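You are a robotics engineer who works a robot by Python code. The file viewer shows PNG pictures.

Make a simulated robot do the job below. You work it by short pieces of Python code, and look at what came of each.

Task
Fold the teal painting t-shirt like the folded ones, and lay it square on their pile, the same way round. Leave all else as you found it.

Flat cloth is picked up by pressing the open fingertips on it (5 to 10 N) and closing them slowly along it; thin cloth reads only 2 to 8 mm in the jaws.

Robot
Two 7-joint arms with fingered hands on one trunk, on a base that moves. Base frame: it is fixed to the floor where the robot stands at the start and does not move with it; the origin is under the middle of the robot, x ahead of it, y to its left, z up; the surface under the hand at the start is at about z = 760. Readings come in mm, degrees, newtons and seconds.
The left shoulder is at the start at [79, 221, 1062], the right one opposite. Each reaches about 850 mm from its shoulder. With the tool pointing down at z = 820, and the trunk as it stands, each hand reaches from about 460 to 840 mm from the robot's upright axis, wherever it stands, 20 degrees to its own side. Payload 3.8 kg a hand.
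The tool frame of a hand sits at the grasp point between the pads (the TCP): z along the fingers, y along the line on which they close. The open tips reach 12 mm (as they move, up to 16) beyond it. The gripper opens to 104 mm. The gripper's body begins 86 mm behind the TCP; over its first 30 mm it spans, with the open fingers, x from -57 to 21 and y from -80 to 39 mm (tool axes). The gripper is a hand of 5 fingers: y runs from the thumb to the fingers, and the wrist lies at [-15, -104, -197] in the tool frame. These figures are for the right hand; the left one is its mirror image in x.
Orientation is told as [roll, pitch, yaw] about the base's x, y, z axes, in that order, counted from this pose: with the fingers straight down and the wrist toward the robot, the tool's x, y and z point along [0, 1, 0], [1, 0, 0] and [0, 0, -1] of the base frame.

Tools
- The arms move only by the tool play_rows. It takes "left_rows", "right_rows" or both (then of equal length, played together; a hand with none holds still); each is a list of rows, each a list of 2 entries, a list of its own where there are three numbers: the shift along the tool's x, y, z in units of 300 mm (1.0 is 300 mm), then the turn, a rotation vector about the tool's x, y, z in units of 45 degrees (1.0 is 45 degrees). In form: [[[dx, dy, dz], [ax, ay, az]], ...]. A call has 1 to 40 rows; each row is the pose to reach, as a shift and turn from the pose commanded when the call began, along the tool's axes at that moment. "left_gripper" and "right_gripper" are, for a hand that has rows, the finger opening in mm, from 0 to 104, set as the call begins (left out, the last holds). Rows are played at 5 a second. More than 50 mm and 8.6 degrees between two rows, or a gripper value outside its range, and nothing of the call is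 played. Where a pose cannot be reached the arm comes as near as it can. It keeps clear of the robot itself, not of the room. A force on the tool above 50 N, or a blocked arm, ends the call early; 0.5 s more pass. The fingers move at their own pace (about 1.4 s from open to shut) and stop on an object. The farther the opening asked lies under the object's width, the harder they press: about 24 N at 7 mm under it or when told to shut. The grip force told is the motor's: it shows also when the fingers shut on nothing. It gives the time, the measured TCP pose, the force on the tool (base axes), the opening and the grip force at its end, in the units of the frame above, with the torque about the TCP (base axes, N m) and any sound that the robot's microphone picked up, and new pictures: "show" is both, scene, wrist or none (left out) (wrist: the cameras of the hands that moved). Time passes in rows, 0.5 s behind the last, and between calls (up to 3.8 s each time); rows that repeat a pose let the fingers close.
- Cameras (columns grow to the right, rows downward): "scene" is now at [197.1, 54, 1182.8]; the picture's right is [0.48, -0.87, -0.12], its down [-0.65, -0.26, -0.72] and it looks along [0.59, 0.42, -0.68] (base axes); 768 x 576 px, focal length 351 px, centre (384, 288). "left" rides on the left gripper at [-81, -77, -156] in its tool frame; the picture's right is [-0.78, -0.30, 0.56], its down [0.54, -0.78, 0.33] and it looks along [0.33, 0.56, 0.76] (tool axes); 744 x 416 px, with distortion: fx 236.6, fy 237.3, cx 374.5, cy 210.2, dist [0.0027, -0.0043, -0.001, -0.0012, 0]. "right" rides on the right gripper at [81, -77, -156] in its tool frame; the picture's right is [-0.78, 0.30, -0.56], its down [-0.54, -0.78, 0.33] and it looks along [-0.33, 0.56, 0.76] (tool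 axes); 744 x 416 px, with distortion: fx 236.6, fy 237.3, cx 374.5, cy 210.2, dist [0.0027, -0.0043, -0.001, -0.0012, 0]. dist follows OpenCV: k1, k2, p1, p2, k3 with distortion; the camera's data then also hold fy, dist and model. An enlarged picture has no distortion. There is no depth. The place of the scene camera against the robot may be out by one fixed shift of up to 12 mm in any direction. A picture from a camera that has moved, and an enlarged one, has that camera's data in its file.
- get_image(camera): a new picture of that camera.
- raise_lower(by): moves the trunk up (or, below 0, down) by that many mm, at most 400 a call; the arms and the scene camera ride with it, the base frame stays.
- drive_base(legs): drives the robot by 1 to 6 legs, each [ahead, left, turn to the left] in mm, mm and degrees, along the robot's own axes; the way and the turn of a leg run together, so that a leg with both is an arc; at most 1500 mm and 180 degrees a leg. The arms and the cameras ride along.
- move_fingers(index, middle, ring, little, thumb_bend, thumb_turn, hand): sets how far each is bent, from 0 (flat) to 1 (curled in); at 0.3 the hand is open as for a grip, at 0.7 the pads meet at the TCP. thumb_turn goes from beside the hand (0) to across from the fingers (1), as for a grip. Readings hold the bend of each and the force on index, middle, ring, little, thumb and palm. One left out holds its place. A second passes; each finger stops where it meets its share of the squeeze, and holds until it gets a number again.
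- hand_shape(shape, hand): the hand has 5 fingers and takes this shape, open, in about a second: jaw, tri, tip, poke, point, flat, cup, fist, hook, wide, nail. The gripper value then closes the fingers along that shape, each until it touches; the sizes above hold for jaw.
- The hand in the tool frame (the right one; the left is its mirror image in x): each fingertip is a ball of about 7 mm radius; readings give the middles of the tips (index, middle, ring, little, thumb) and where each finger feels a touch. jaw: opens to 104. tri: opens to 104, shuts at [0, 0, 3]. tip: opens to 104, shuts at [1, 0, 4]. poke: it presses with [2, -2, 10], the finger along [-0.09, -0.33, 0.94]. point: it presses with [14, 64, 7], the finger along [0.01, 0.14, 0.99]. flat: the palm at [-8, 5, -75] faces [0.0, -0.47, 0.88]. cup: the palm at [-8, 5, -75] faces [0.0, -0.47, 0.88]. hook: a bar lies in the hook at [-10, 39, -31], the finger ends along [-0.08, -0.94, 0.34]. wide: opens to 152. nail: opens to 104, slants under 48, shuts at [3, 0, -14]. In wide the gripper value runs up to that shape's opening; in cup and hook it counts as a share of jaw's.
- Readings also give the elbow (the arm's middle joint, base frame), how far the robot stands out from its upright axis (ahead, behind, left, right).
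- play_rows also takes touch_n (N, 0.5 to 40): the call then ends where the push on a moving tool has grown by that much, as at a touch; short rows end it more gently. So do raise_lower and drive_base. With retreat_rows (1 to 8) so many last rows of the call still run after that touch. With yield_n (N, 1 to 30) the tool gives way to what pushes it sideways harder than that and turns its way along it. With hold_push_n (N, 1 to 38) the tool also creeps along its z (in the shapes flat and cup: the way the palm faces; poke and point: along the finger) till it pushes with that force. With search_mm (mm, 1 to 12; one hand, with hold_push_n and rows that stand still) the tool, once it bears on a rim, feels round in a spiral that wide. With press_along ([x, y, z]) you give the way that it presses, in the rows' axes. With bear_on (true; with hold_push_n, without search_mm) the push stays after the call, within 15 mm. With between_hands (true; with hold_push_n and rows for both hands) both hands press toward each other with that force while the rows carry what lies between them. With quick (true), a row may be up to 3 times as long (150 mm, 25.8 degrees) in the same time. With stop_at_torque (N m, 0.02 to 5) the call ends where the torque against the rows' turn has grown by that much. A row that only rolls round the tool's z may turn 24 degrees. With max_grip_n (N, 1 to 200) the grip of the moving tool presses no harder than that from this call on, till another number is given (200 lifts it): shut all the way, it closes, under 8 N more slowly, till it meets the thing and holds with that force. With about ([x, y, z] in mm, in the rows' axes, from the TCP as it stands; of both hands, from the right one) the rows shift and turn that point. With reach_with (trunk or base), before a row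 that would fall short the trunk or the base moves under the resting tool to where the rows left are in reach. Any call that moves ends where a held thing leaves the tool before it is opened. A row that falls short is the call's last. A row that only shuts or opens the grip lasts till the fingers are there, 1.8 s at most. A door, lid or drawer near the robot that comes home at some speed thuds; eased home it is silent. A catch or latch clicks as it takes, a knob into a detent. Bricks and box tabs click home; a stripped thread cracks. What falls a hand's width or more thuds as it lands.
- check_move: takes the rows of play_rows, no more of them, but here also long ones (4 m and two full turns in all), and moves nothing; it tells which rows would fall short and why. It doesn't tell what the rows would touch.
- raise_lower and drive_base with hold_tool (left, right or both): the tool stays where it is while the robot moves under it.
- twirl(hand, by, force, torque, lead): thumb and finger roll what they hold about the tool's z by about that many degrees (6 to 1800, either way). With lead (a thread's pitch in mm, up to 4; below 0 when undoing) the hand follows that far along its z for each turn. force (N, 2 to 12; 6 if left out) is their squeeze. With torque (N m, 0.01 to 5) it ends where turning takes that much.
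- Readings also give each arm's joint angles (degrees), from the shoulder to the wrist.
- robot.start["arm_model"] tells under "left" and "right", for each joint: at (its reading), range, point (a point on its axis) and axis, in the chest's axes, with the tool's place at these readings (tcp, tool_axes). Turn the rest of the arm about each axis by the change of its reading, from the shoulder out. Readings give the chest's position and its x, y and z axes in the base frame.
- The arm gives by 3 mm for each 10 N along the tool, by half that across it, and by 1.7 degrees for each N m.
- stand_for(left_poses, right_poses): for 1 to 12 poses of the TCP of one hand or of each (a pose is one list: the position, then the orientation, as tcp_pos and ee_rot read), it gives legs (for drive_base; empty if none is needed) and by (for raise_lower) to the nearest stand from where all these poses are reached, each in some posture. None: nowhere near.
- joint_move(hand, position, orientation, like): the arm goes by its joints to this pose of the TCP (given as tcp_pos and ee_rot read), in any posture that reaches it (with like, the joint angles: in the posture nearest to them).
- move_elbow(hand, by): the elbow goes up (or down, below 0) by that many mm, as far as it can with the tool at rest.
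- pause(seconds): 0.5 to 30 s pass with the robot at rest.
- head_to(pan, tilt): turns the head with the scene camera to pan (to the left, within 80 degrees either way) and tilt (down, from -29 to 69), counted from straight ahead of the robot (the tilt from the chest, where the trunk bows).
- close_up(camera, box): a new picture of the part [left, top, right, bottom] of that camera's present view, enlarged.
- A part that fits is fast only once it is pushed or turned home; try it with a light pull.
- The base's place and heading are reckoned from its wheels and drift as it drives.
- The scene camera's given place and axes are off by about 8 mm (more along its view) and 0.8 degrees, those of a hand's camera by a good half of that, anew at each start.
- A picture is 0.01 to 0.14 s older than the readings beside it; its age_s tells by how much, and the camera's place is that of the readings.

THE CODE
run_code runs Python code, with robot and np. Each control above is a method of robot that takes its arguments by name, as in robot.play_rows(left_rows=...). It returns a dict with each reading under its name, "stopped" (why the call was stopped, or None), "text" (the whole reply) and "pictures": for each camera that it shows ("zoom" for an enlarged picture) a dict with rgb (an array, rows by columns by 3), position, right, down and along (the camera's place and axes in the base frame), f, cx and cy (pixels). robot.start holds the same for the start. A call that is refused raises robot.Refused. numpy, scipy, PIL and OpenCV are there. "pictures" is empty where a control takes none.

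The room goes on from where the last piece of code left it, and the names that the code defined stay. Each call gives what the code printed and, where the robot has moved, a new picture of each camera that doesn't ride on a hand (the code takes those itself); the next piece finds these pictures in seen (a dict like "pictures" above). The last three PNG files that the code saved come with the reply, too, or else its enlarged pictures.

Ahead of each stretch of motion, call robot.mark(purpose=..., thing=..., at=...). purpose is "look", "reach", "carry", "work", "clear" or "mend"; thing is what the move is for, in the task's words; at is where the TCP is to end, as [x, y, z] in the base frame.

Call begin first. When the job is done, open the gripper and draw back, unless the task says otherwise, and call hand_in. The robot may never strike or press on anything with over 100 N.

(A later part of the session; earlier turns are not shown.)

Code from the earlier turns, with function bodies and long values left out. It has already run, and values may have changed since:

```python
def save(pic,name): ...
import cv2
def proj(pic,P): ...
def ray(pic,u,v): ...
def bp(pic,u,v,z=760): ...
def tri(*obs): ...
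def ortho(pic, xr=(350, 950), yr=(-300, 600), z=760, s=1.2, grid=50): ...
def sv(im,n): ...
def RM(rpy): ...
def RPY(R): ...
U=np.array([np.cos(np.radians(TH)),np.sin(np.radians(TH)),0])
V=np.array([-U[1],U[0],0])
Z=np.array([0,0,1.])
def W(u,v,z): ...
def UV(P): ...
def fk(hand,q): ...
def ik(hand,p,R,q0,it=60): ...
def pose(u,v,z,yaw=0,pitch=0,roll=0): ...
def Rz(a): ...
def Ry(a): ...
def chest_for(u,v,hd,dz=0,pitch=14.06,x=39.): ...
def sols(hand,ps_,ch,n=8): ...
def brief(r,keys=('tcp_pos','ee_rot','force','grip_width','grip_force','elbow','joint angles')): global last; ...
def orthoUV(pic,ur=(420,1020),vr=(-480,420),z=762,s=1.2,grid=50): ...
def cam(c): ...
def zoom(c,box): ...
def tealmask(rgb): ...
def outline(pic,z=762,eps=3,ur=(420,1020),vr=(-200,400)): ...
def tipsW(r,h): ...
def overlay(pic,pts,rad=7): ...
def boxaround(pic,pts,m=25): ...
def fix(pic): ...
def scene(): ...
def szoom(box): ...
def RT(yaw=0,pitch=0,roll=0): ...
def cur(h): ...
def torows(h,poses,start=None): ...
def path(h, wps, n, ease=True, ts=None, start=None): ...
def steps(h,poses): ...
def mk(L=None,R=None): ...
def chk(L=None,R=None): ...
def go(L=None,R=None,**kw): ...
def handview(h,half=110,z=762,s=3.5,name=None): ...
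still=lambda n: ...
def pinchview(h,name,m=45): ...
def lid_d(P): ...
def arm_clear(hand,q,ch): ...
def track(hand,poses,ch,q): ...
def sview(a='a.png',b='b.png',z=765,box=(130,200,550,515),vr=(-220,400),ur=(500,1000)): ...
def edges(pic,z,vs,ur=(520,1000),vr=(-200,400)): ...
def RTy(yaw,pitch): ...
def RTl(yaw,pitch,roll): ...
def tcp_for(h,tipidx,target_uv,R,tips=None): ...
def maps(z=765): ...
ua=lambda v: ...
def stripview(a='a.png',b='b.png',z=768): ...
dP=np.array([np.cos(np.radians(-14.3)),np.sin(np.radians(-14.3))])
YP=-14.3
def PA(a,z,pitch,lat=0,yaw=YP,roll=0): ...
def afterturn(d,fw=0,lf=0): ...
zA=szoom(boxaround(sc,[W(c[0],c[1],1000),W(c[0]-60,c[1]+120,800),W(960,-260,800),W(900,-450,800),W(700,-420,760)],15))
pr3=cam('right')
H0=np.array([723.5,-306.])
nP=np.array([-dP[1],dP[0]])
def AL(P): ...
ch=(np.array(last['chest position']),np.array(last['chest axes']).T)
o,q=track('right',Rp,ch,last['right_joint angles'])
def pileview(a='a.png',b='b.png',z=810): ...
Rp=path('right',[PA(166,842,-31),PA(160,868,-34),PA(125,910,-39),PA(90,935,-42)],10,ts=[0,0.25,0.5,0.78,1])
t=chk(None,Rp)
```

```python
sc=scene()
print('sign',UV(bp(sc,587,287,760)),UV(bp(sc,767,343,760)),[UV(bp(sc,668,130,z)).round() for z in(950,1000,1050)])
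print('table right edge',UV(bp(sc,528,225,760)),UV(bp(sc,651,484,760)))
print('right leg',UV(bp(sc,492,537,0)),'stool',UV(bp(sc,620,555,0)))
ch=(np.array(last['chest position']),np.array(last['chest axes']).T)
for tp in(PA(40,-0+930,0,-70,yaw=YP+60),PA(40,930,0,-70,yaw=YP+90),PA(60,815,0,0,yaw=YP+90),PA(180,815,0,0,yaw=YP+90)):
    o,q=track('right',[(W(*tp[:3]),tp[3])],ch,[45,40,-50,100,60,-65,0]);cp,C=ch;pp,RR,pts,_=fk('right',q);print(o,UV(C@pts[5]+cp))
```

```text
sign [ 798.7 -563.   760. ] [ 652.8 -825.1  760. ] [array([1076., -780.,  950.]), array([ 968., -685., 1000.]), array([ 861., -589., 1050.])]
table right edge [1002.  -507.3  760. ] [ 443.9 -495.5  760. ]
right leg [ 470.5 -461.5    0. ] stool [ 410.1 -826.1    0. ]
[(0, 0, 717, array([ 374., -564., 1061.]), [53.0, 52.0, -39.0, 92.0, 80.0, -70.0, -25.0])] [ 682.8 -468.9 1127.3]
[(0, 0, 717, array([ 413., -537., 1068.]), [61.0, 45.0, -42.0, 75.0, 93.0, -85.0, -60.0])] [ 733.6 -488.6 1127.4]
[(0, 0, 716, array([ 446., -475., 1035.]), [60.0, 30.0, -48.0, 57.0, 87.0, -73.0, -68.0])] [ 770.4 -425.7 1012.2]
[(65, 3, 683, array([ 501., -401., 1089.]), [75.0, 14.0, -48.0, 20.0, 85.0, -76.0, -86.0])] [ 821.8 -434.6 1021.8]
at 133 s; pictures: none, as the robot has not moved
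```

```python
tp=PA(55,935,0,-120,yaw=YP+15)
robot.mark(purpose='mend',thing='pleats in the folded teal t-shirt on the pile',at=list(W(*tp[:3])))
o,q=track('right',[(W(*tp[:3]),tp[3])],ch,[45,40,-50,100,30,-65,40]);print(o)
r=robot.joint_move(hand='right',position=W(*tp[:3]).tolist(),orientation=RPY(tp[3]).tolist(),like=[float(x) for x in q]);brief(r)
zA=pileview();pic=cam('right');zB=zoom('right',boxaround(pic,[W(*PA(a,815,0,l)[:3]) for a in(-10,220) for l in(-95,95)],5));save(zB,'c.png')
```

```text
[(0, 0, 717, array([ 347., -583., 1069.]), [49.0, 59.0, -38.0, 103.0, 52.0, -70.0, 29.0])]
t 136.7 stopped None
left uv [555.3  99.5 848.9] {'ee_rot': [0.4, 14.1, 13.7], 'force': [0.4, -1.0, 0.9], 'grip_width': 49.9, 'grip_force': 0.0, 'joint angles': [10.0, 70.2, -24.5, 138.9, 43.1, -78.8, 54.9]} elbow uv [ 295.8  372.8 1068.2]
right uv [ 747.4 -436.1  934.7] {'ee_rot': [0.0, -0.3, 16.9], 'force': [0.3, 0.1, 0.4], 'grip_width': 50.4, 'grip_force': 0.1, 'joint angles': [48.1, 58.8, -37.4, 103.6, 52.0, -70.2, 29.1]} elbow uv [ 346.4 -579.8 1068.5]
at 137 s; pictures: scene, a.png, b.png, c.png
```

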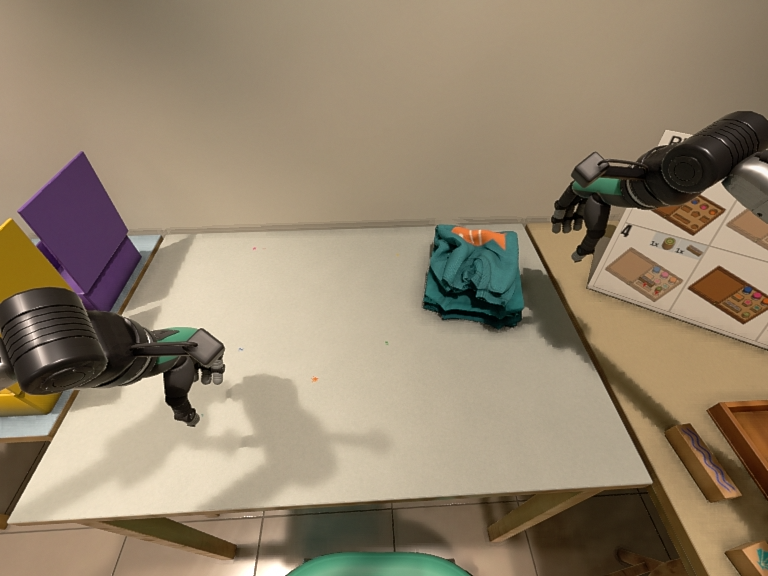

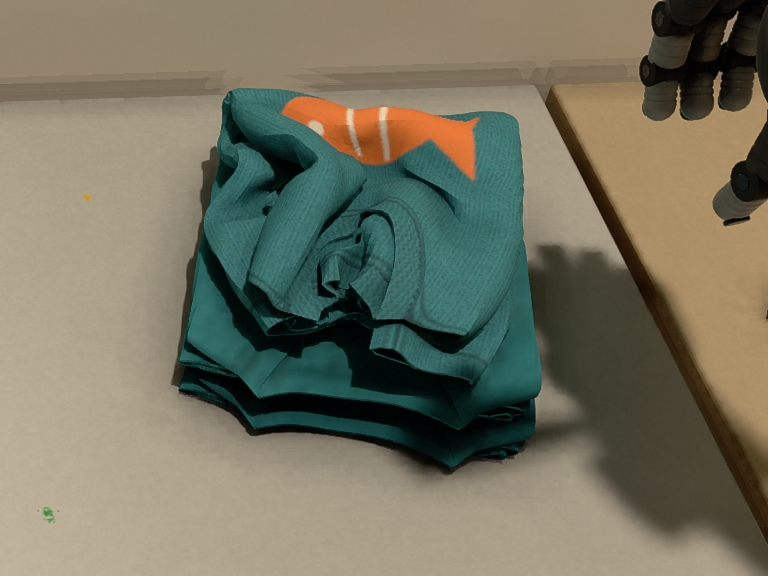

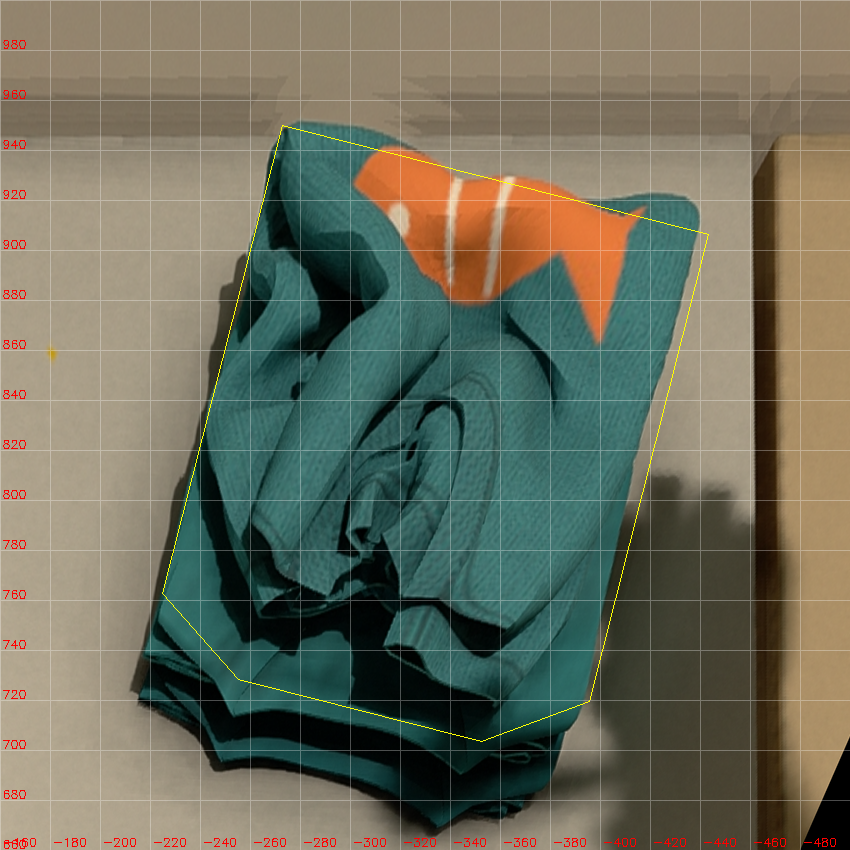

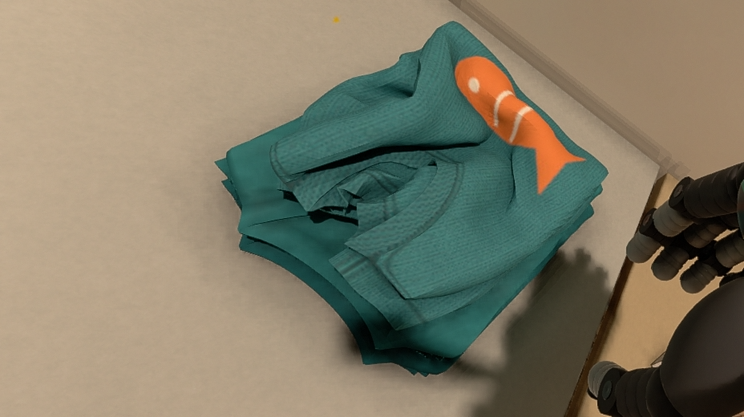

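```python
zA=szoom([425,240,515,315]);save(zA,'a.png')
zA2=szoom([420,220,485,290]);save(zA2,'b.png')
pic=cam('right');zB=zoom('right',boxaround(pic,[W(*PA(a,815,0,l)[:3]) for a in(20,130) for l in(-60,80)],0));save(zB,'c.png')
```

```text
at 137 s; pictures: a.png, b.png, c.png
```

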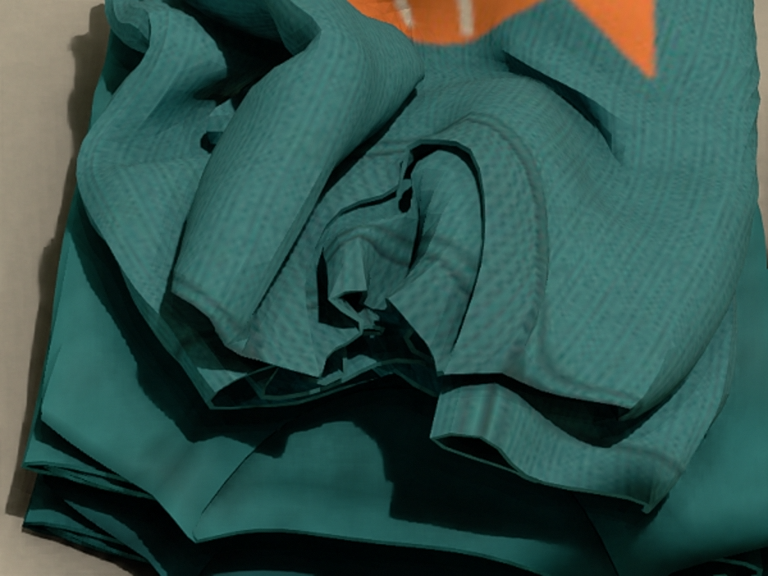

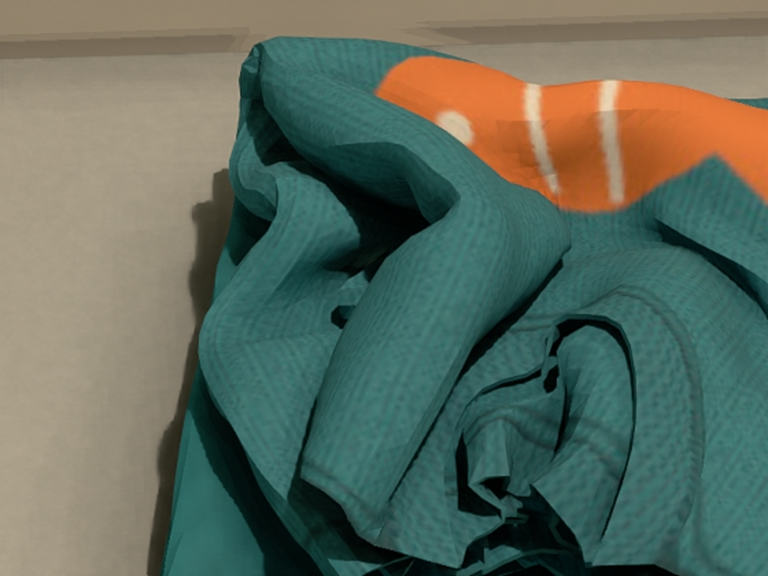

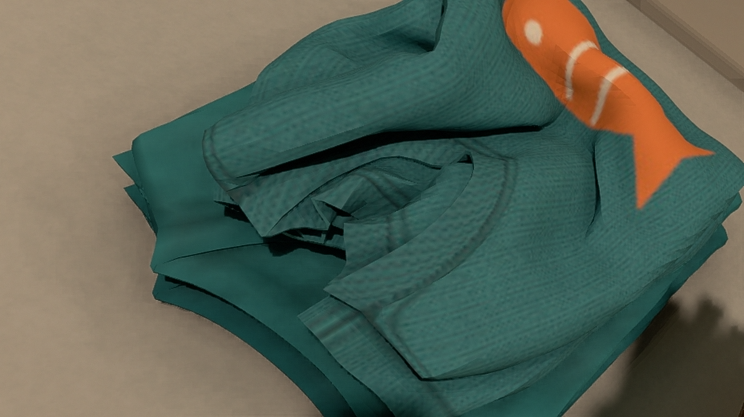

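```python
for k,(a,b) in {'L shoulder':((175,283),(205,135)),'L tube inner':((248,350),(228,190)),'L neck tip':((320,377),(263,237)),'R neck tip':((440,373),(326,290)),'R shoulder':((635,408),(422,379)),'hem R flap inner':((431,436),(298,317)),'hem L':((212,405),(215,200)),'front neck':((465,150),(472,160)),'tail tip':((655,78),(638,209)),'stripe':((466,33),(593,124)),'kink':((318,35),(440,50)),'pile L tip':((197,540),(151,268)),'pile L sh':((43,415),(133,141)),'hem L bulge':((78,160),(270,62))}.items():
    P,e=tri((zA,*a),(zB,*b));print(k,AL(P),np.round(e,1))
def orthoAL(pic,z,ar=(-40,250),lr=(-130,130),s=3,grid=20):
    Wd=int((lr[1]-lr[0])*s);H=int((ar[1]-ar[0])*s);jj,ii=np.meshgrid(np.arange(Wd),np.arange(H))
    q=H0+(ar[1]-ii/s)[...,None]*dP+(lr[1]-jj/s)[...,None]*nP
    P=q[...,:1]*U+q[...,1:]*V+z*Z;uv=proj(pic,P).astype(np.float32)
    im=cv2.remap(np.ascontiguousarray(pic['rgb']),uv[...,0]-0.5,uv[...,1]-0.5,cv2.INTER_CUBIC);ov=im.copy()
    xs=range(-40,ar[1]+1,grid);ys=range(-120,lr[1]+1,grid)
    for x in xs: i=int((ar[1]-x)*s);cv2.line(ov,(0,i),(Wd,i),(255,255,255),1)
    for y in ys: j=int((lr[1]-y)*s);cv2.line(ov,(j,0),(j,H),(255,255,255),1)
    im=cv2.addWeighted(ov,0.25,im,0.75,0)
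    for x in xs: cv2.putText(im,str(x),(2,int((ar[1]-x)*s)-2),0,0.4,(255,0,0),1)
    for y in ys: cv2.putText(im,str(y),(int((lr[1]-y)*s)+2,H-4),0,0.4,(255,0,0),1)
    return im
def pz(c='scene'):
    pts=[W(*PA(a,z,0,l)[:3]) for a in(-30,240) for l in(-120,120) for z in(780,840)]
    return szoom(boxaround(scene(),pts,0)) if c=='scene' else zoom(c,boxaround(cam(c),pts,0))
sv(orthoAL(pz(),815),'a.png');sv(orthoAL(pz('right'),815),'b.png')
```

```text
L shoulder [ 33.9  59.7 831.9] [2.4 2.4]
L tube inner [ 26.8  42.3 822.9] [0. 0.]
L neck tip [ 24.   24.8 820.2] [0.2 0.2]
R neck tip [ 23.5  -2.  827.5] [1. 1.]
R shoulder [ 22.3 -45.2 827.4] [0.3 0.3]
hem R flap inner [ 13.6  -2.  816.9] [0.6 0.6]
hem L [ 26.1  48.5 803.5] [0.7 0.7]
front neck [ 84.   -0.5 845. ] [2.5 2.5]
tail tip [133.1 -51.2 831. ] [0.2 0.2]
stripe [159.4  -6.9 815.2] [0.5 0.5]
kink [101.3  36.2 857.8] [0.4 0.4]
pile L tip [  0.8  47.  782.7] [0.4 0.4]
pile L sh [ 26.9  87.1 788.2] [0.6 0.6]
hem L bulge [ 75.2  83.2 821.5] [8.1 8.1]
at 137 s; pictures: a.png, b.png
```

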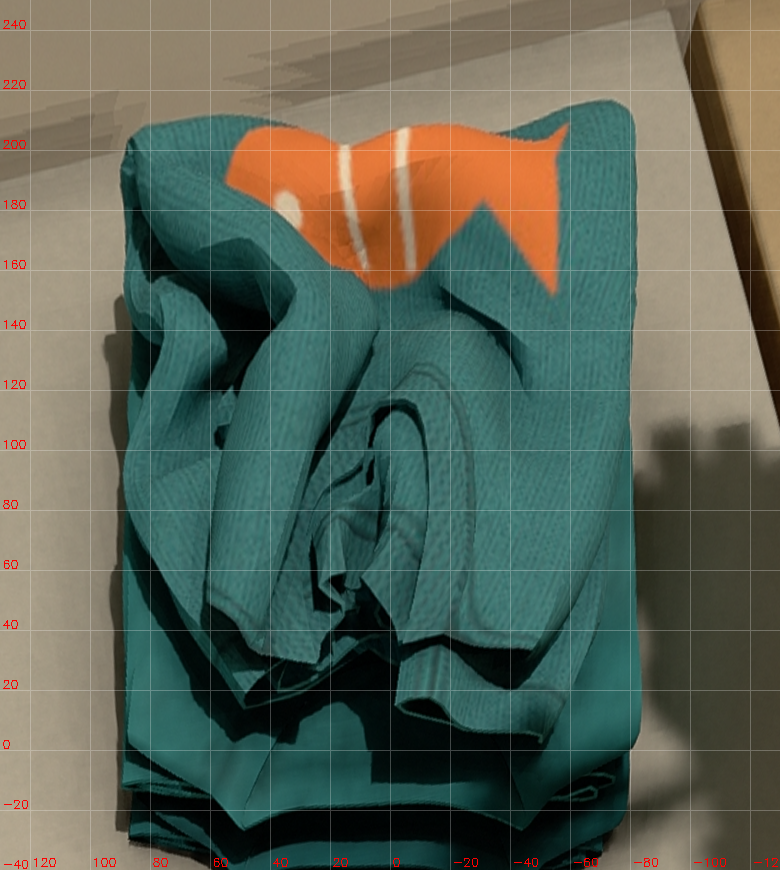

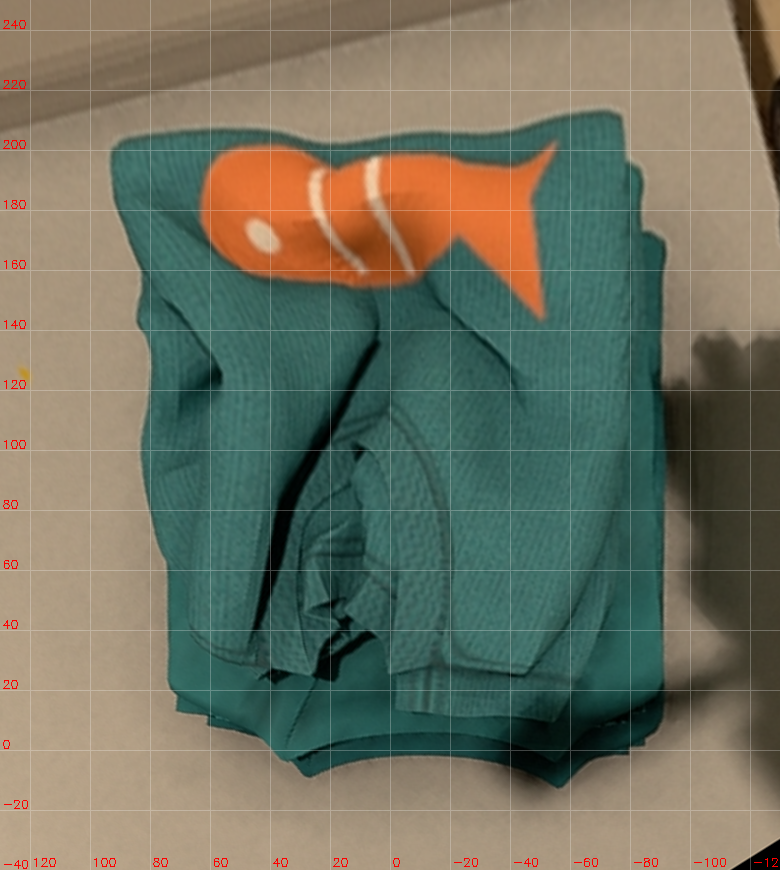

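```python
YQ=YP+90
Rp=path('right',[PA(46,900,-1,-40,yaw=YP+58),PA(44,865,-2.5,2,yaw=YQ-4),PA(43,832,-2.5,4,yaw=YQ)],13,ease=False,ts=[0,0.45,0.82,1])
t=chk(None,Rp)
if 'every row' in t:
    r=go(None,Rp,right_gripper=58)
    p_,R_=cur('right');Rp=[(p_-Z*8,R_)]*8
    r=go(None,Rp,hold_push_n=4);print([AL(x).round() for x in tipsW(r,'right')],r['right_torque'])
    pinchview('right','a.png',m=75);save(pz(),'b.png')
```

```text
R steps (np.float64(17.0), np.float64(8.1))
every row is in reach
right fingertips at the last pose, as now bent (base frame): [[815.0, -55.0, 830.0], [832.0, -54.0, 830.0], [849.0, -54.0, 833.0], [864.0, -51.0, 845.0], [823.0, -119.0, 828.0]]
t 139.8 stopped None
left uv [555.4  99.6 848.9] {'ee_rot': [0.4, 14.1, 13.7], 'force': [-1.0, -0.7, -0.2], 'grip_width': 49.9, 'grip_force': 0.0, 'joint angles': [10.0, 70.2, -24.5, 138.9, 43.1, -78.8, 54.9]} elbow uv [ 295.8  372.8 1068.2]
right uv [ 764.9 -313.1  834.2] {'ee_rot': [0.6, -2.4, 91.9], 'force': [0.2, -1.0, -0.2], 'grip_width': 56.7, 'grip_force': 0.0, 'joint angles': [55.8, 33.3, -43.8, 66.3, 86.9, -74.8, -64.2]} elbow uv [ 427.6 -489.4 1023.7]
t 141.6 stopped None
left uv [555.2  99.7 848.9] {'ee_rot': [0.4, 14.1, 13.7], 'force': [-0.2, -0.5, -0.1], 'grip_width': 49.9, 'grip_force': 0.1, 'joint angles': [10.0, 70.2, -24.5, 138.9, 43.1, -78.8, 54.9]} elbow uv [ 295.8  372.8 1068.2]
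right uv [ 765.6 -311.5  823.6] {'ee_rot': [0.4, -2.4, 91.8], 'force': [-0.3, 0.5, 4.0], 'grip_width': 57.3, 'grip_force': 0.1, 'joint angles': [55.2, 32.8, -43.8, 65.1, 86.6, -73.9, -65.3]} elbow uv [ 428.1 -484.5 1023. ]
[array([ 36.,  41., 821.]), array([ 54.,  41., 821.]), array([ 71.,  42., 824.]), array([ 86.,  44., 837.]), array([ 42., -32., 819.])] [-0.01, -0.03, 0.0]
at 142 s; pictures: scene, a.png, b.png
```

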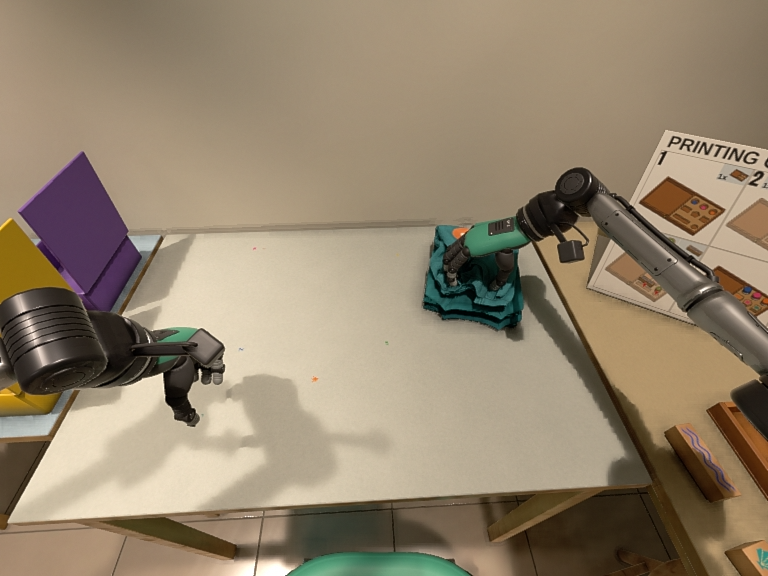

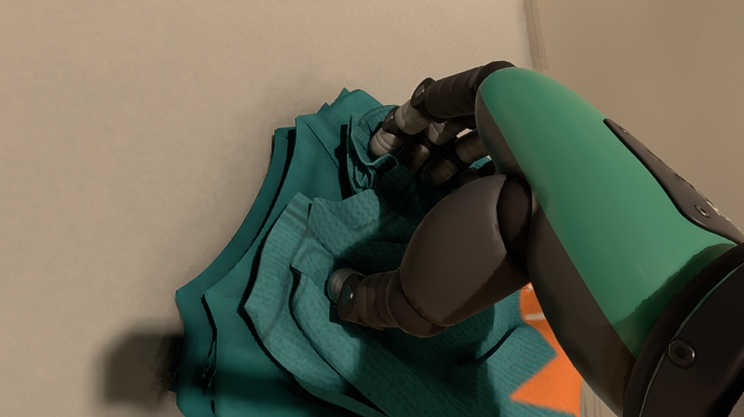

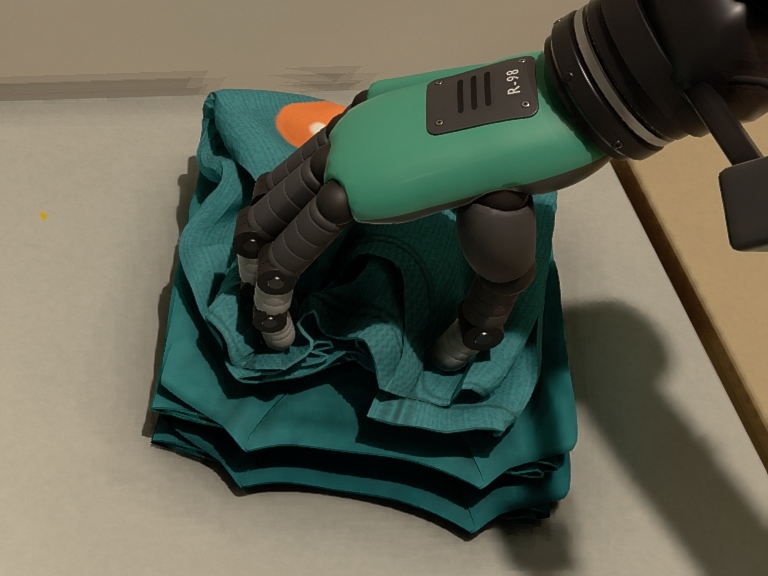

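```python
z0=last['right_tcp_pos'][2]-1.5
Rp=path('right',[PA(29,z0,-1.2,4,yaw=YQ+7)],4,ease=False)
Rp+=[(Rp[-1][0]+Z*d,Rp[-1][1]) for d in(0,5,16,30,42)]
r=go(None,Rp,right_gripper=104)
pinchview('right','a.png',m=90);zz=pz();save(zz,'b.png');sv(orthoAL(zz,818),'c.png')
```

```text
t 143.9 stopped None
left uv [555.5  99.7 848.8] {'ee_rot': [0.4, 14.1, 13.7], 'force': [-0.6, 0.0, 0.9], 'grip_width': 49.9, 'grip_force': 0.1, 'joint angles': [10.0, 70.2, -24.5, 138.9, 43.1, -78.8, 54.9]} elbow uv [ 295.8  372.8 1068.2]
right uv [ 752.6 -310.5  862.5] {'ee_rot': [-0.1, -1.1, 99.0], 'force': [0.2, -0.1, 0.2], 'grip_width': 99.1, 'grip_force': 0.0, 'joint angles': [57.6, 34.3, -43.4, 69.7, 87.7, -81.0, -66.2]} elbow uv [ 434.2 -495.7 1034.7]
at 144 s; pictures: scene, a.png, b.png, c.png
```

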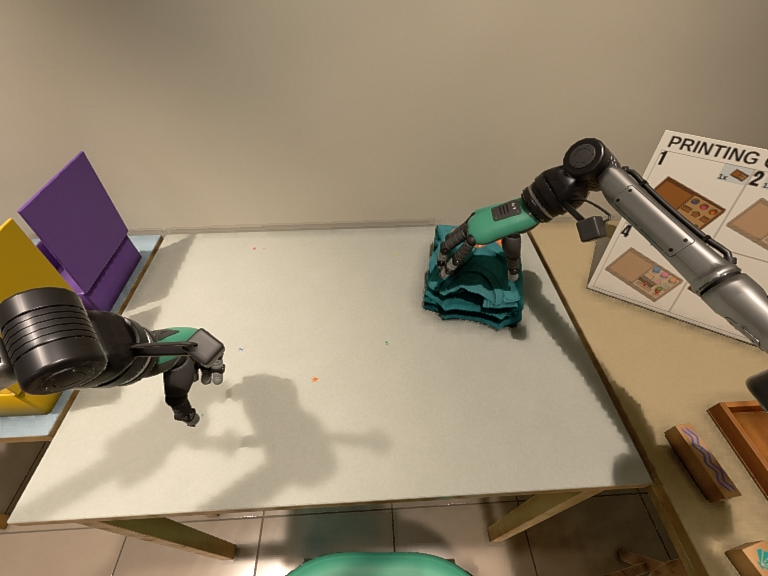

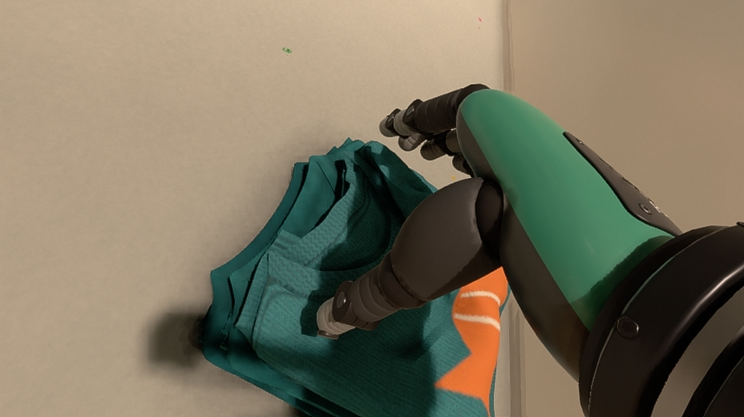

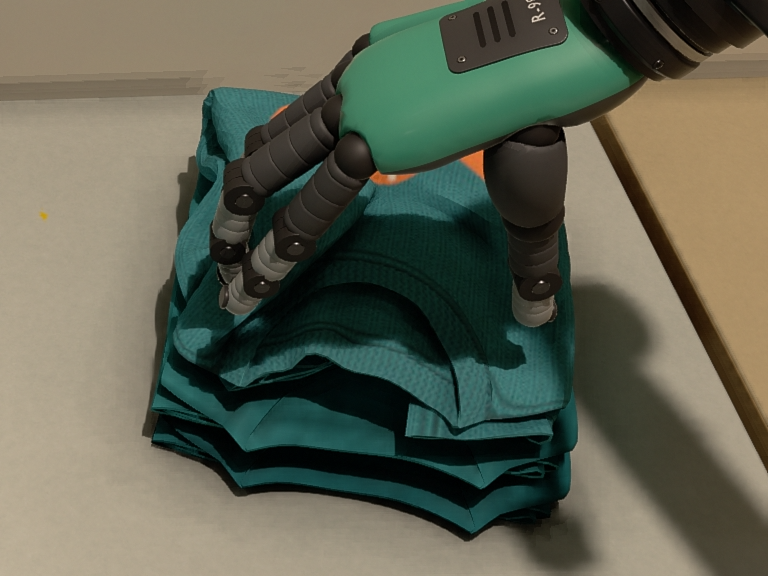

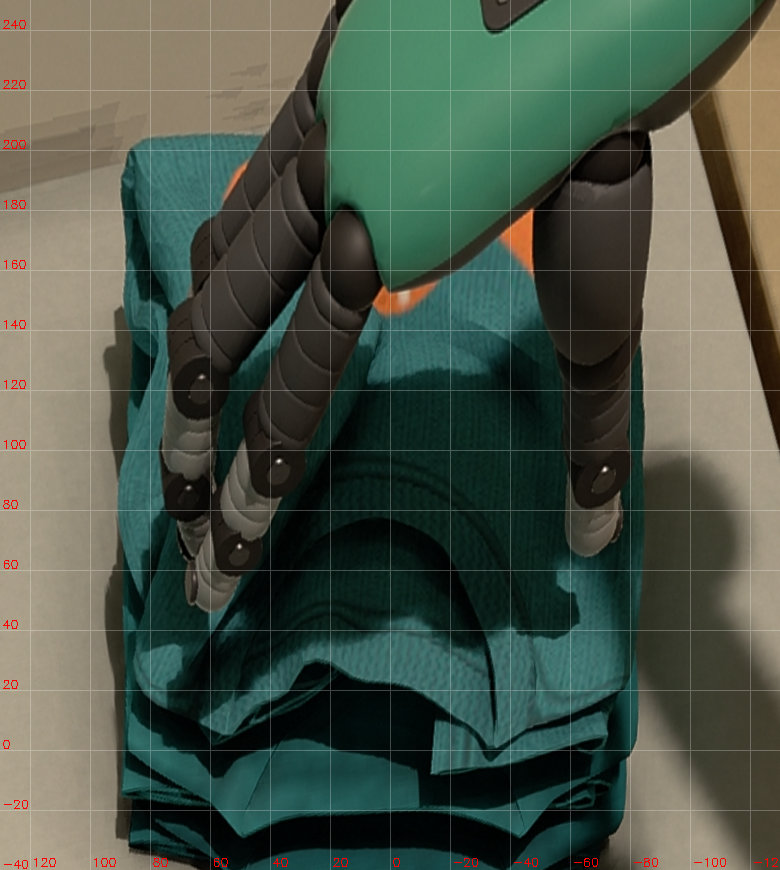

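```python
zA=szoom([422,255,527,325]);save(zA,'a.png')
zA2=szoom([412,220,472,305]);save(zA2,'b.png')
pic=cam('right');zB=zoom('right',boxaround(pic,[W(*PA(a,815,0,l)[:3]) for a in(-10,70) for l in(-85,90)],0));save(zB,'c.png')
```

```text
at 144 s; pictures: a.png, b.png, c.png
```

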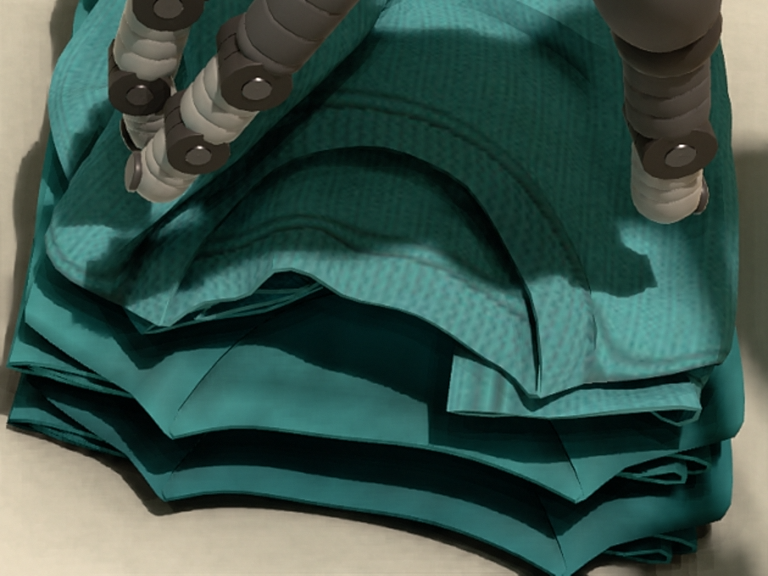

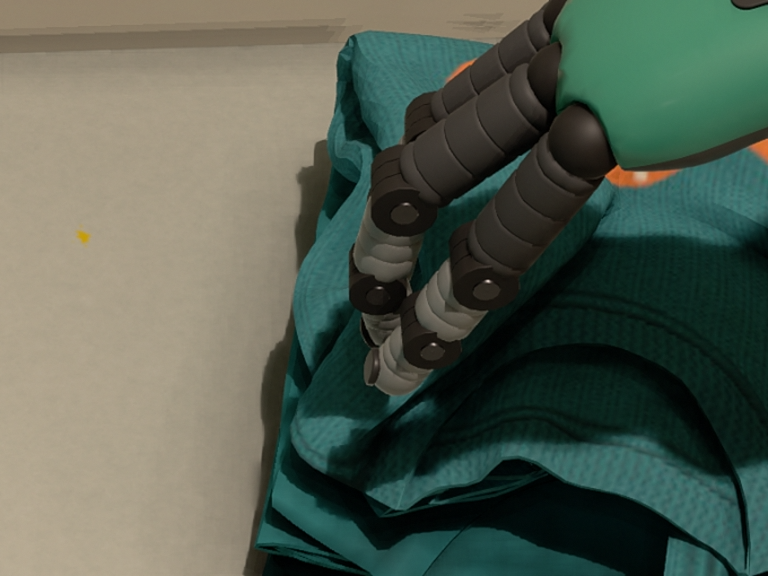

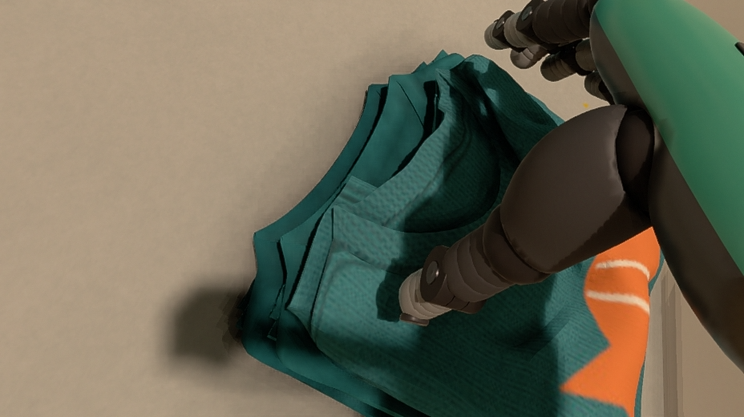

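```python
for k,(a,b) in {'back neck top':((285,270),(443,120)),'front neck':((360,148),(500,180)),'R neck tip':((538,396),(333,208)),'R shoulder':((728,358),(310,335)),'hem R flap inner':((448,412),(351,176)),'hem R corner':((700,418),(283,308)),'L neck tip':((165,325),(438,80)),'hem L':((148,332),(424,83)),'pile L tip':((172,438),(388,76)),'pile R tip':((578,500),(279,240))}.items():
    P,e=tri((zA,*a),(zB,*b));print(k,AL(P),np.round(e,1))
```

```text
back neck top [ 25.8  27.  822.8] [0.4 0.4]
front neck [ 60.6  12.7 834.8] [1.3 1.3]
R neck tip [  3.9 -34.7 816. ] [0.7 0.7]
R shoulder [ 20.  -77.3 821.8] [1.2 1.2]
hem R flap inner [  5.4 -15.9 803.9] [1.2 1.2]
hem R corner [  9.1 -73.4 811.1] [1. 1.]
L neck tip [ 17.1  53.8 806.9] [1.2 1.2]
hem L [ 16.3  55.3 799. ] [2.8 2.8]
pile L tip [ -3.5  47.7 788. ] [0.8 0.8]
pile R tip [ -2.3 -50.7 787.2] [0.9 0.9]
at 144 s; pictures: none, as the robot has not moved
```

```python
def PT(tip,a,lat,z,R):
    q=H0+a*dP+lat*nP;t=np.array(last['right_fingertips'][tip]);c=np.array([q[0],q[1],z])-UV(R@t);return (c[0],c[1],c[2],R)
Rq=RT(YQ+3,13,-8)
Rp=path('right',[PT(0,38,41,850,Rq),PT(0,38,41,824,Rq)],5,ease=False)
t=chk(None,Rp)
if 'every row' in t:
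    r=go(None,Rp)
    p_,R_=cur('right');r=go(None,[(p_-Z*2,R_)]*5,hold_push_n=4);print([AL(x).round() for x in tipsW(r,'right')],r['right_torque'])
    z0=tipsW(r,'right')[0][2]
    if r['right_force'][2]>2:
        Rq2=RT(YQ+8,13,-8)
        Rp=path('right',[PT(0,28,69,z0,Rq2)],6)
        r=go(None,Rp,hold_push_n=4);print([AL(x).round() for x in tipsW(r,'right')])
    zA=szoom([415,250,527,325]);save(zA,'a.png');pinchview('right','b.png',m=90)
```

```text
R steps (np.float64(24.8), np.float64(7.0))
every row is in reach
right fingertips at the last pose, as now bent (base frame): [[816.0, -49.0, 824.0], [833.0, -46.0, 825.0], [849.0, -43.0, 831.0], [861.0, -43.0, 850.0], [832.0, -162.0, 852.0]]
t 145.3 stopped None
left uv [555.7  99.5 848.8] {'ee_rot': [0.4, 14.1, 13.7], 'force': [-0.2, -0.5, 0.4], 'grip_width': 49.9, 'grip_force': 0.1, 'joint angles': [10.0, 70.2, -24.5, 138.9, 43.1, -78.8, 54.9]} elbow uv [ 295.8  372.8 1068.2]
right uv [ 765.9 -330.9  840.6] {'ee_rot': [-8.0, 12.8, 95.1], 'force': [0.1, 0.3, 0.6], 'grip_width': 99.1, 'grip_force': 0.2, 'joint angles': [58.6, 35.6, -49.6, 75.2, 73.1, -76.6, -59.2]} elbow uv [ 434.4 -498.  1037.7]
t 146.8 stopped None
left uv [555.3  99.7 848.9] {'ee_rot': [0.4, 14.1, 13.7], 'force': [-0.4, 0.2, 0.3], 'grip_width': 49.9, 'grip_force': 0.1, 'joint angles': [10.0, 70.2, -24.5, 138.9, 43.1, -78.8, 54.9]} elbow uv [ 295.8  372.8 1068.2]
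right uv [ 765.3 -332.7  835. ] {'ee_rot': [-8.1, 12.5, 95.1], 'force': [0.8, -0.8, 3.2], 'grip_width': 102.4, 'grip_force': 0.0, 'joint angles': [58.1, 35.5, -49.5, 74.6, 73.1, -75.8, -60.0]} elbow uv [ 429.7 -496.  1035.2]
[array([ 38.,  41., 819.]), array([ 56.,  42., 819.]), array([ 70.,  44., 826.]), array([ 83.,  44., 845.]), array([ 51., -74., 847.])] [0.15, -0.06, 0.01]
t 148.5 stopped None
left uv [555.2  99.6 848.9] {'ee_rot': [0.4, 14.1, 13.7], 'force': [-0.4, -0.7, 0.3], 'grip_width': 49.9, 'grip_force': 0.1, 'joint angles': [10.0, 70.2, -24.5, 138.9, 43.1, -78.8, 54.9]} elbow uv [ 295.8  372.8 1068.2]
right uv [ 767.2 -305.3  831. ] {'ee_rot': [-8.1, 13.1, 99.5], 'force': [0.2, -0.4, 3.3], 'grip_width': 103.9, 'grip_force': 0.0, 'joint angles': [59.4, 31.6, -51.1, 72.3, 72.4, -76.8, -62.3]} elbow uv [ 443.2 -480.7 1031.7]
[array([ 29.,  67., 815.]), array([ 45.,  70., 815.]), array([ 60.,  74., 821.]), array([ 73.,  74., 842.]), array([ 51., -47., 843.])]
at 149 s; pictures: scene, a.png, b.png
```

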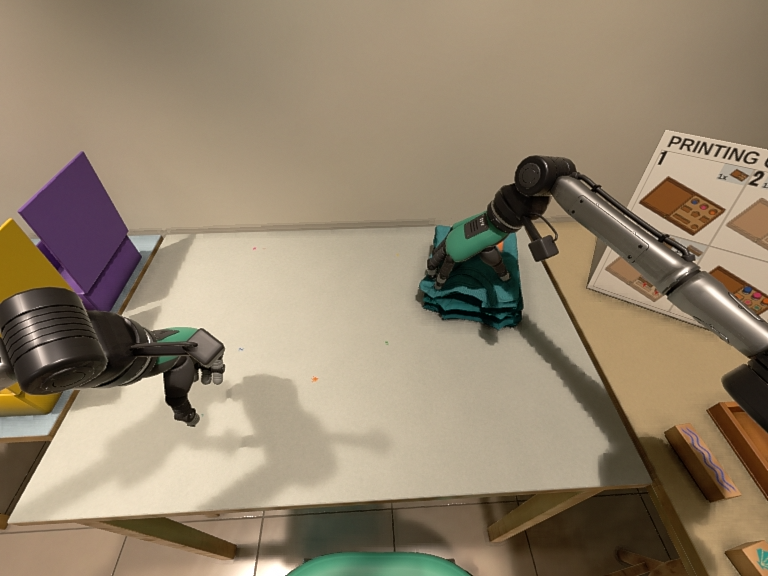

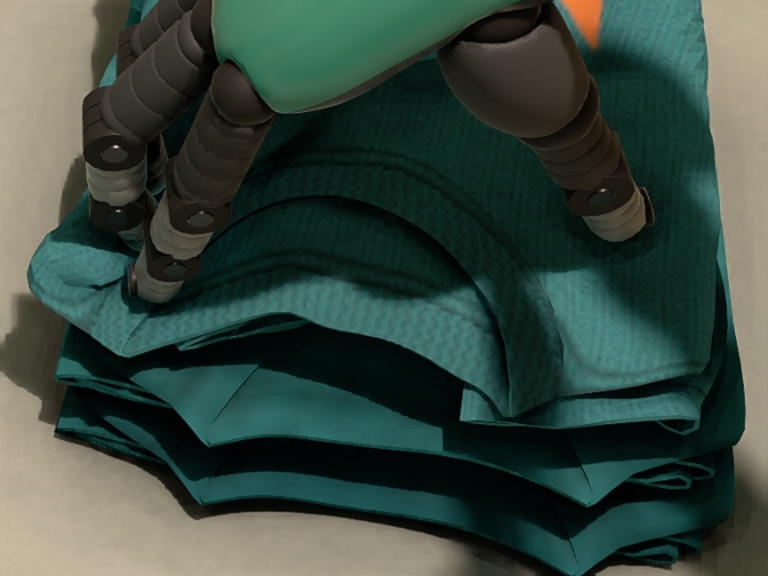

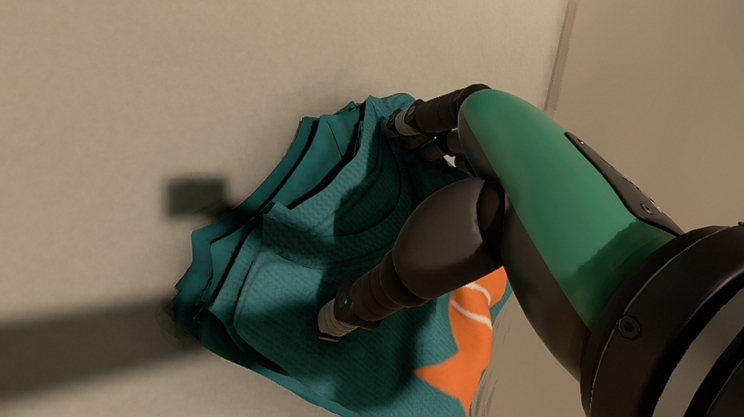

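```python
zA=szoom([420,278,480,312]);save(zA,'a.png')
pic=cam('right');zB=zoom('right',boxaround(pic,[W(*PA(a,808,0,l)[:3]) for a in(-5,45) for l in(-30,90)],0));save(zB,'b.png')
sv(orthoAL(pz(),808),'c.png')
```

```text
at 149 s; pictures: a.png, b.png, c.png
```

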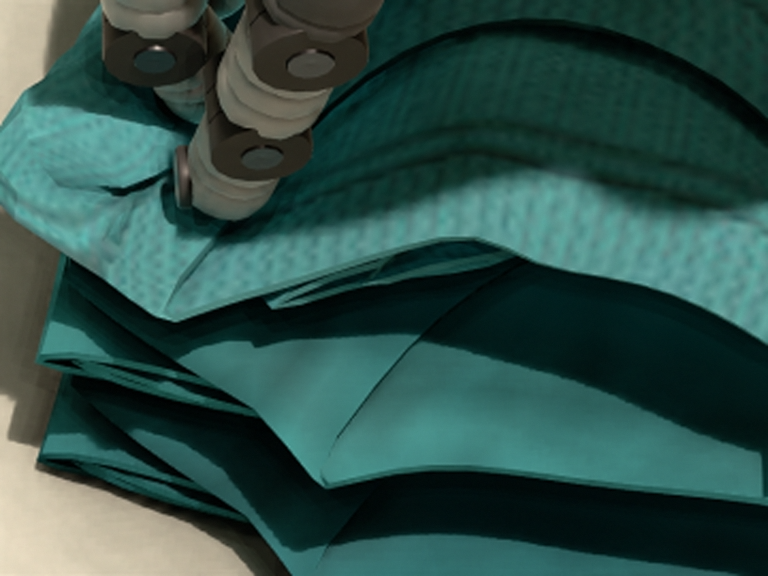

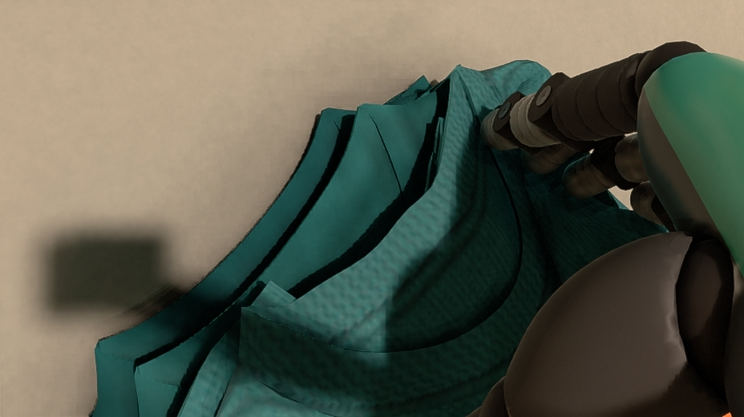

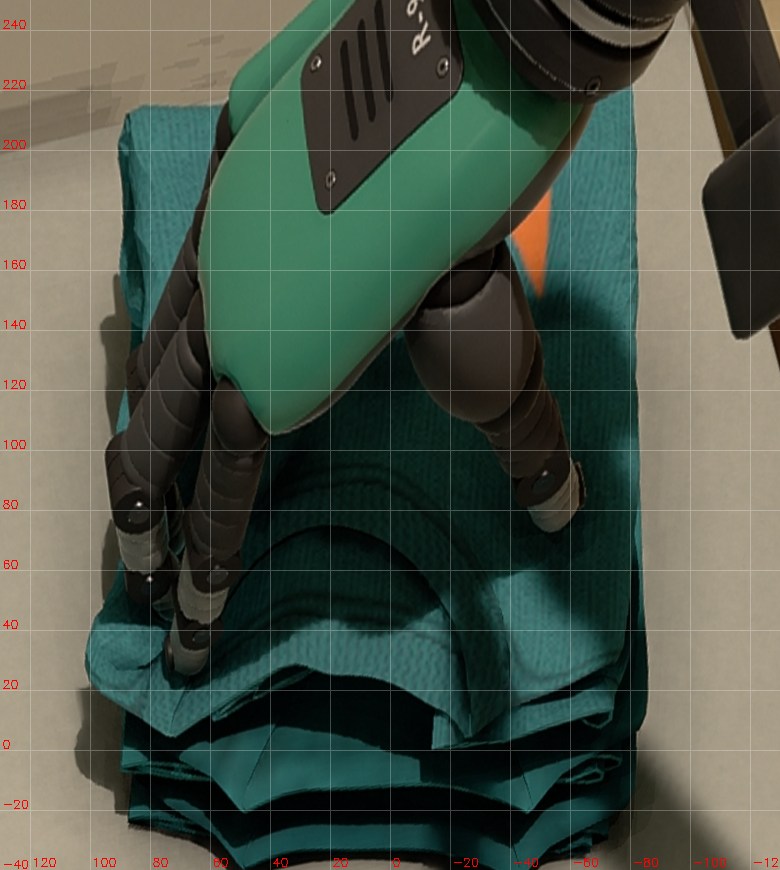

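```python
Ra=RT(YQ+4,0,-3);Rb=RT(YQ,-15,0)
Rp=path('right',[PT(4,42,-38,843,Ra),PT(4,38,-36,824,Rb)],7,ease=False)
t=chk(None,Rp);print([AL(p_+R_@np.array(last['right_fingertips'][0])).round() for p_,R_ in Rp])
if 'every row' in t:
    r=go(None,Rp)
    p_,R_=cur('right');r=go(None,[(p_-Z*4,R_)]*4,hold_push_n=8);print([AL(x).round() for x in tipsW(r,'right')])
    z0=tipsW(r,'right')[4][2]
    if r['right_force'][2]>4:
        r=go(None,path('right',[PT(4,36,-52,z0-2,Rb)],4),hold_push_n=8);print([AL(x).round() for x in tipsW(r,'right')])
    zA=szoom([415,250,535,330]);save(zA,'a.png');pinchview('right','b.png',m=90);sv(orthoAL(pz(),808),'c.png')
```

```text
R steps (np.float64(7.7), np.float64(4.4))
every row is in reach
right fingertips at the last pose, as now bent (base frame): [[809.0, -11.0, 851.0], [826.0, -8.0, 852.0], [842.0, -9.0, 854.0], [857.0, -19.0, 870.0], [819.0, -126.0, 823.0]]
[array([ 28.,  73., 825.]), array([ 27.,  77., 833.]), array([ 27.,  80., 840.]), array([ 28.,  80., 844.]), array([ 29.,  80., 848.]), array([ 30.,  80., 852.]), array([ 32.,  79., 854.])]
t 150.5 stopped None
left uv [555.5  99.6 848.9] {'ee_rot': [0.4, 14.1, 13.7], 'force': [0.9, -1.0, -0.1], 'grip_width': 49.9, 'grip_force': 0.1, 'joint angles': [10.0, 70.2, -24.5, 138.9, 43.1, -78.8, 54.9]} elbow uv [ 297.   377.1 1068.3]
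right uv [ 764.6 -295.3  840.3] {'ee_rot': [0.3, -14.4, 92.2], 'force': [-0.7, -0.7, 0.3], 'grip_width': 103.9, 'grip_force': 0.2, 'joint angles': [50.0, 32.0, -35.7, 65.9, 93.6, -73.0, -71.0]} elbow uv [ 419.7 -490.4 1008.4]
t 151.9 stopped None
left uv [554.9  99.6 849. ] {'ee_rot': [0.4, 14.1, 13.7], 'force': [-0.4, -0.7, 0.2], 'grip_width': 49.9, 'grip_force': 0.0, 'joint angles': [10.0, 70.2, -24.5, 138.9, 43.1, -78.8, 54.9]} elbow uv [ 297.2  373.3 1066.1]
right uv [ 765.8 -292.8  831.9] {'ee_rot': [0.3, -13.9, 91.9], 'force': [0.2, -1.6, 5.9], 'grip_width': 97.1, 'grip_force': 0.0, 'joint angles': [49.9, 31.3, -36.1, 64.8, 92.9, -72.6, -71.6]} elbow uv [ 418.1 -482.3 1002.8]
[array([ 32.,  81., 844.]), array([ 49.,  82., 842.]), array([ 64.,  82., 846.]), array([ 81.,  72., 862.]), array([ 37., -36., 817.])]
t 153.4 stopped None
left uv [553.8 101.3 847.5] {'ee_rot': [0.3, 14.1, 13.7], 'force': [0.0, 0.2, 1.1], 'grip_width': 49.9, 'grip_force': 0.1, 'joint angles': [9.9, 70.2, -24.5, 138.9, 43.1, -78.8, 54.9]} elbow uv [ 296.6  372.9 1066.8]
right uv [ 761.  -305.9  831.5] {'ee_rot': [-0.5, -15.1, 92.2], 'force': [-0.1, 1.7, 10.8], 'grip_width': 93.4, 'grip_force': 0.2, 'joint angles': [48.3, 33.0, -34.4, 65.6, 94.5, -72.8, -73.6]} elbow uv [ 410.1 -489.3 1003.6]
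[array([ 30.,  67., 845.]), array([ 47.,  68., 843.]), array([ 62.,  68., 847.]), array([ 78.,  58., 864.]), array([ 37., -39., 817.])]
at 156 s; pictures: scene, a.png, b.png, c.png
```

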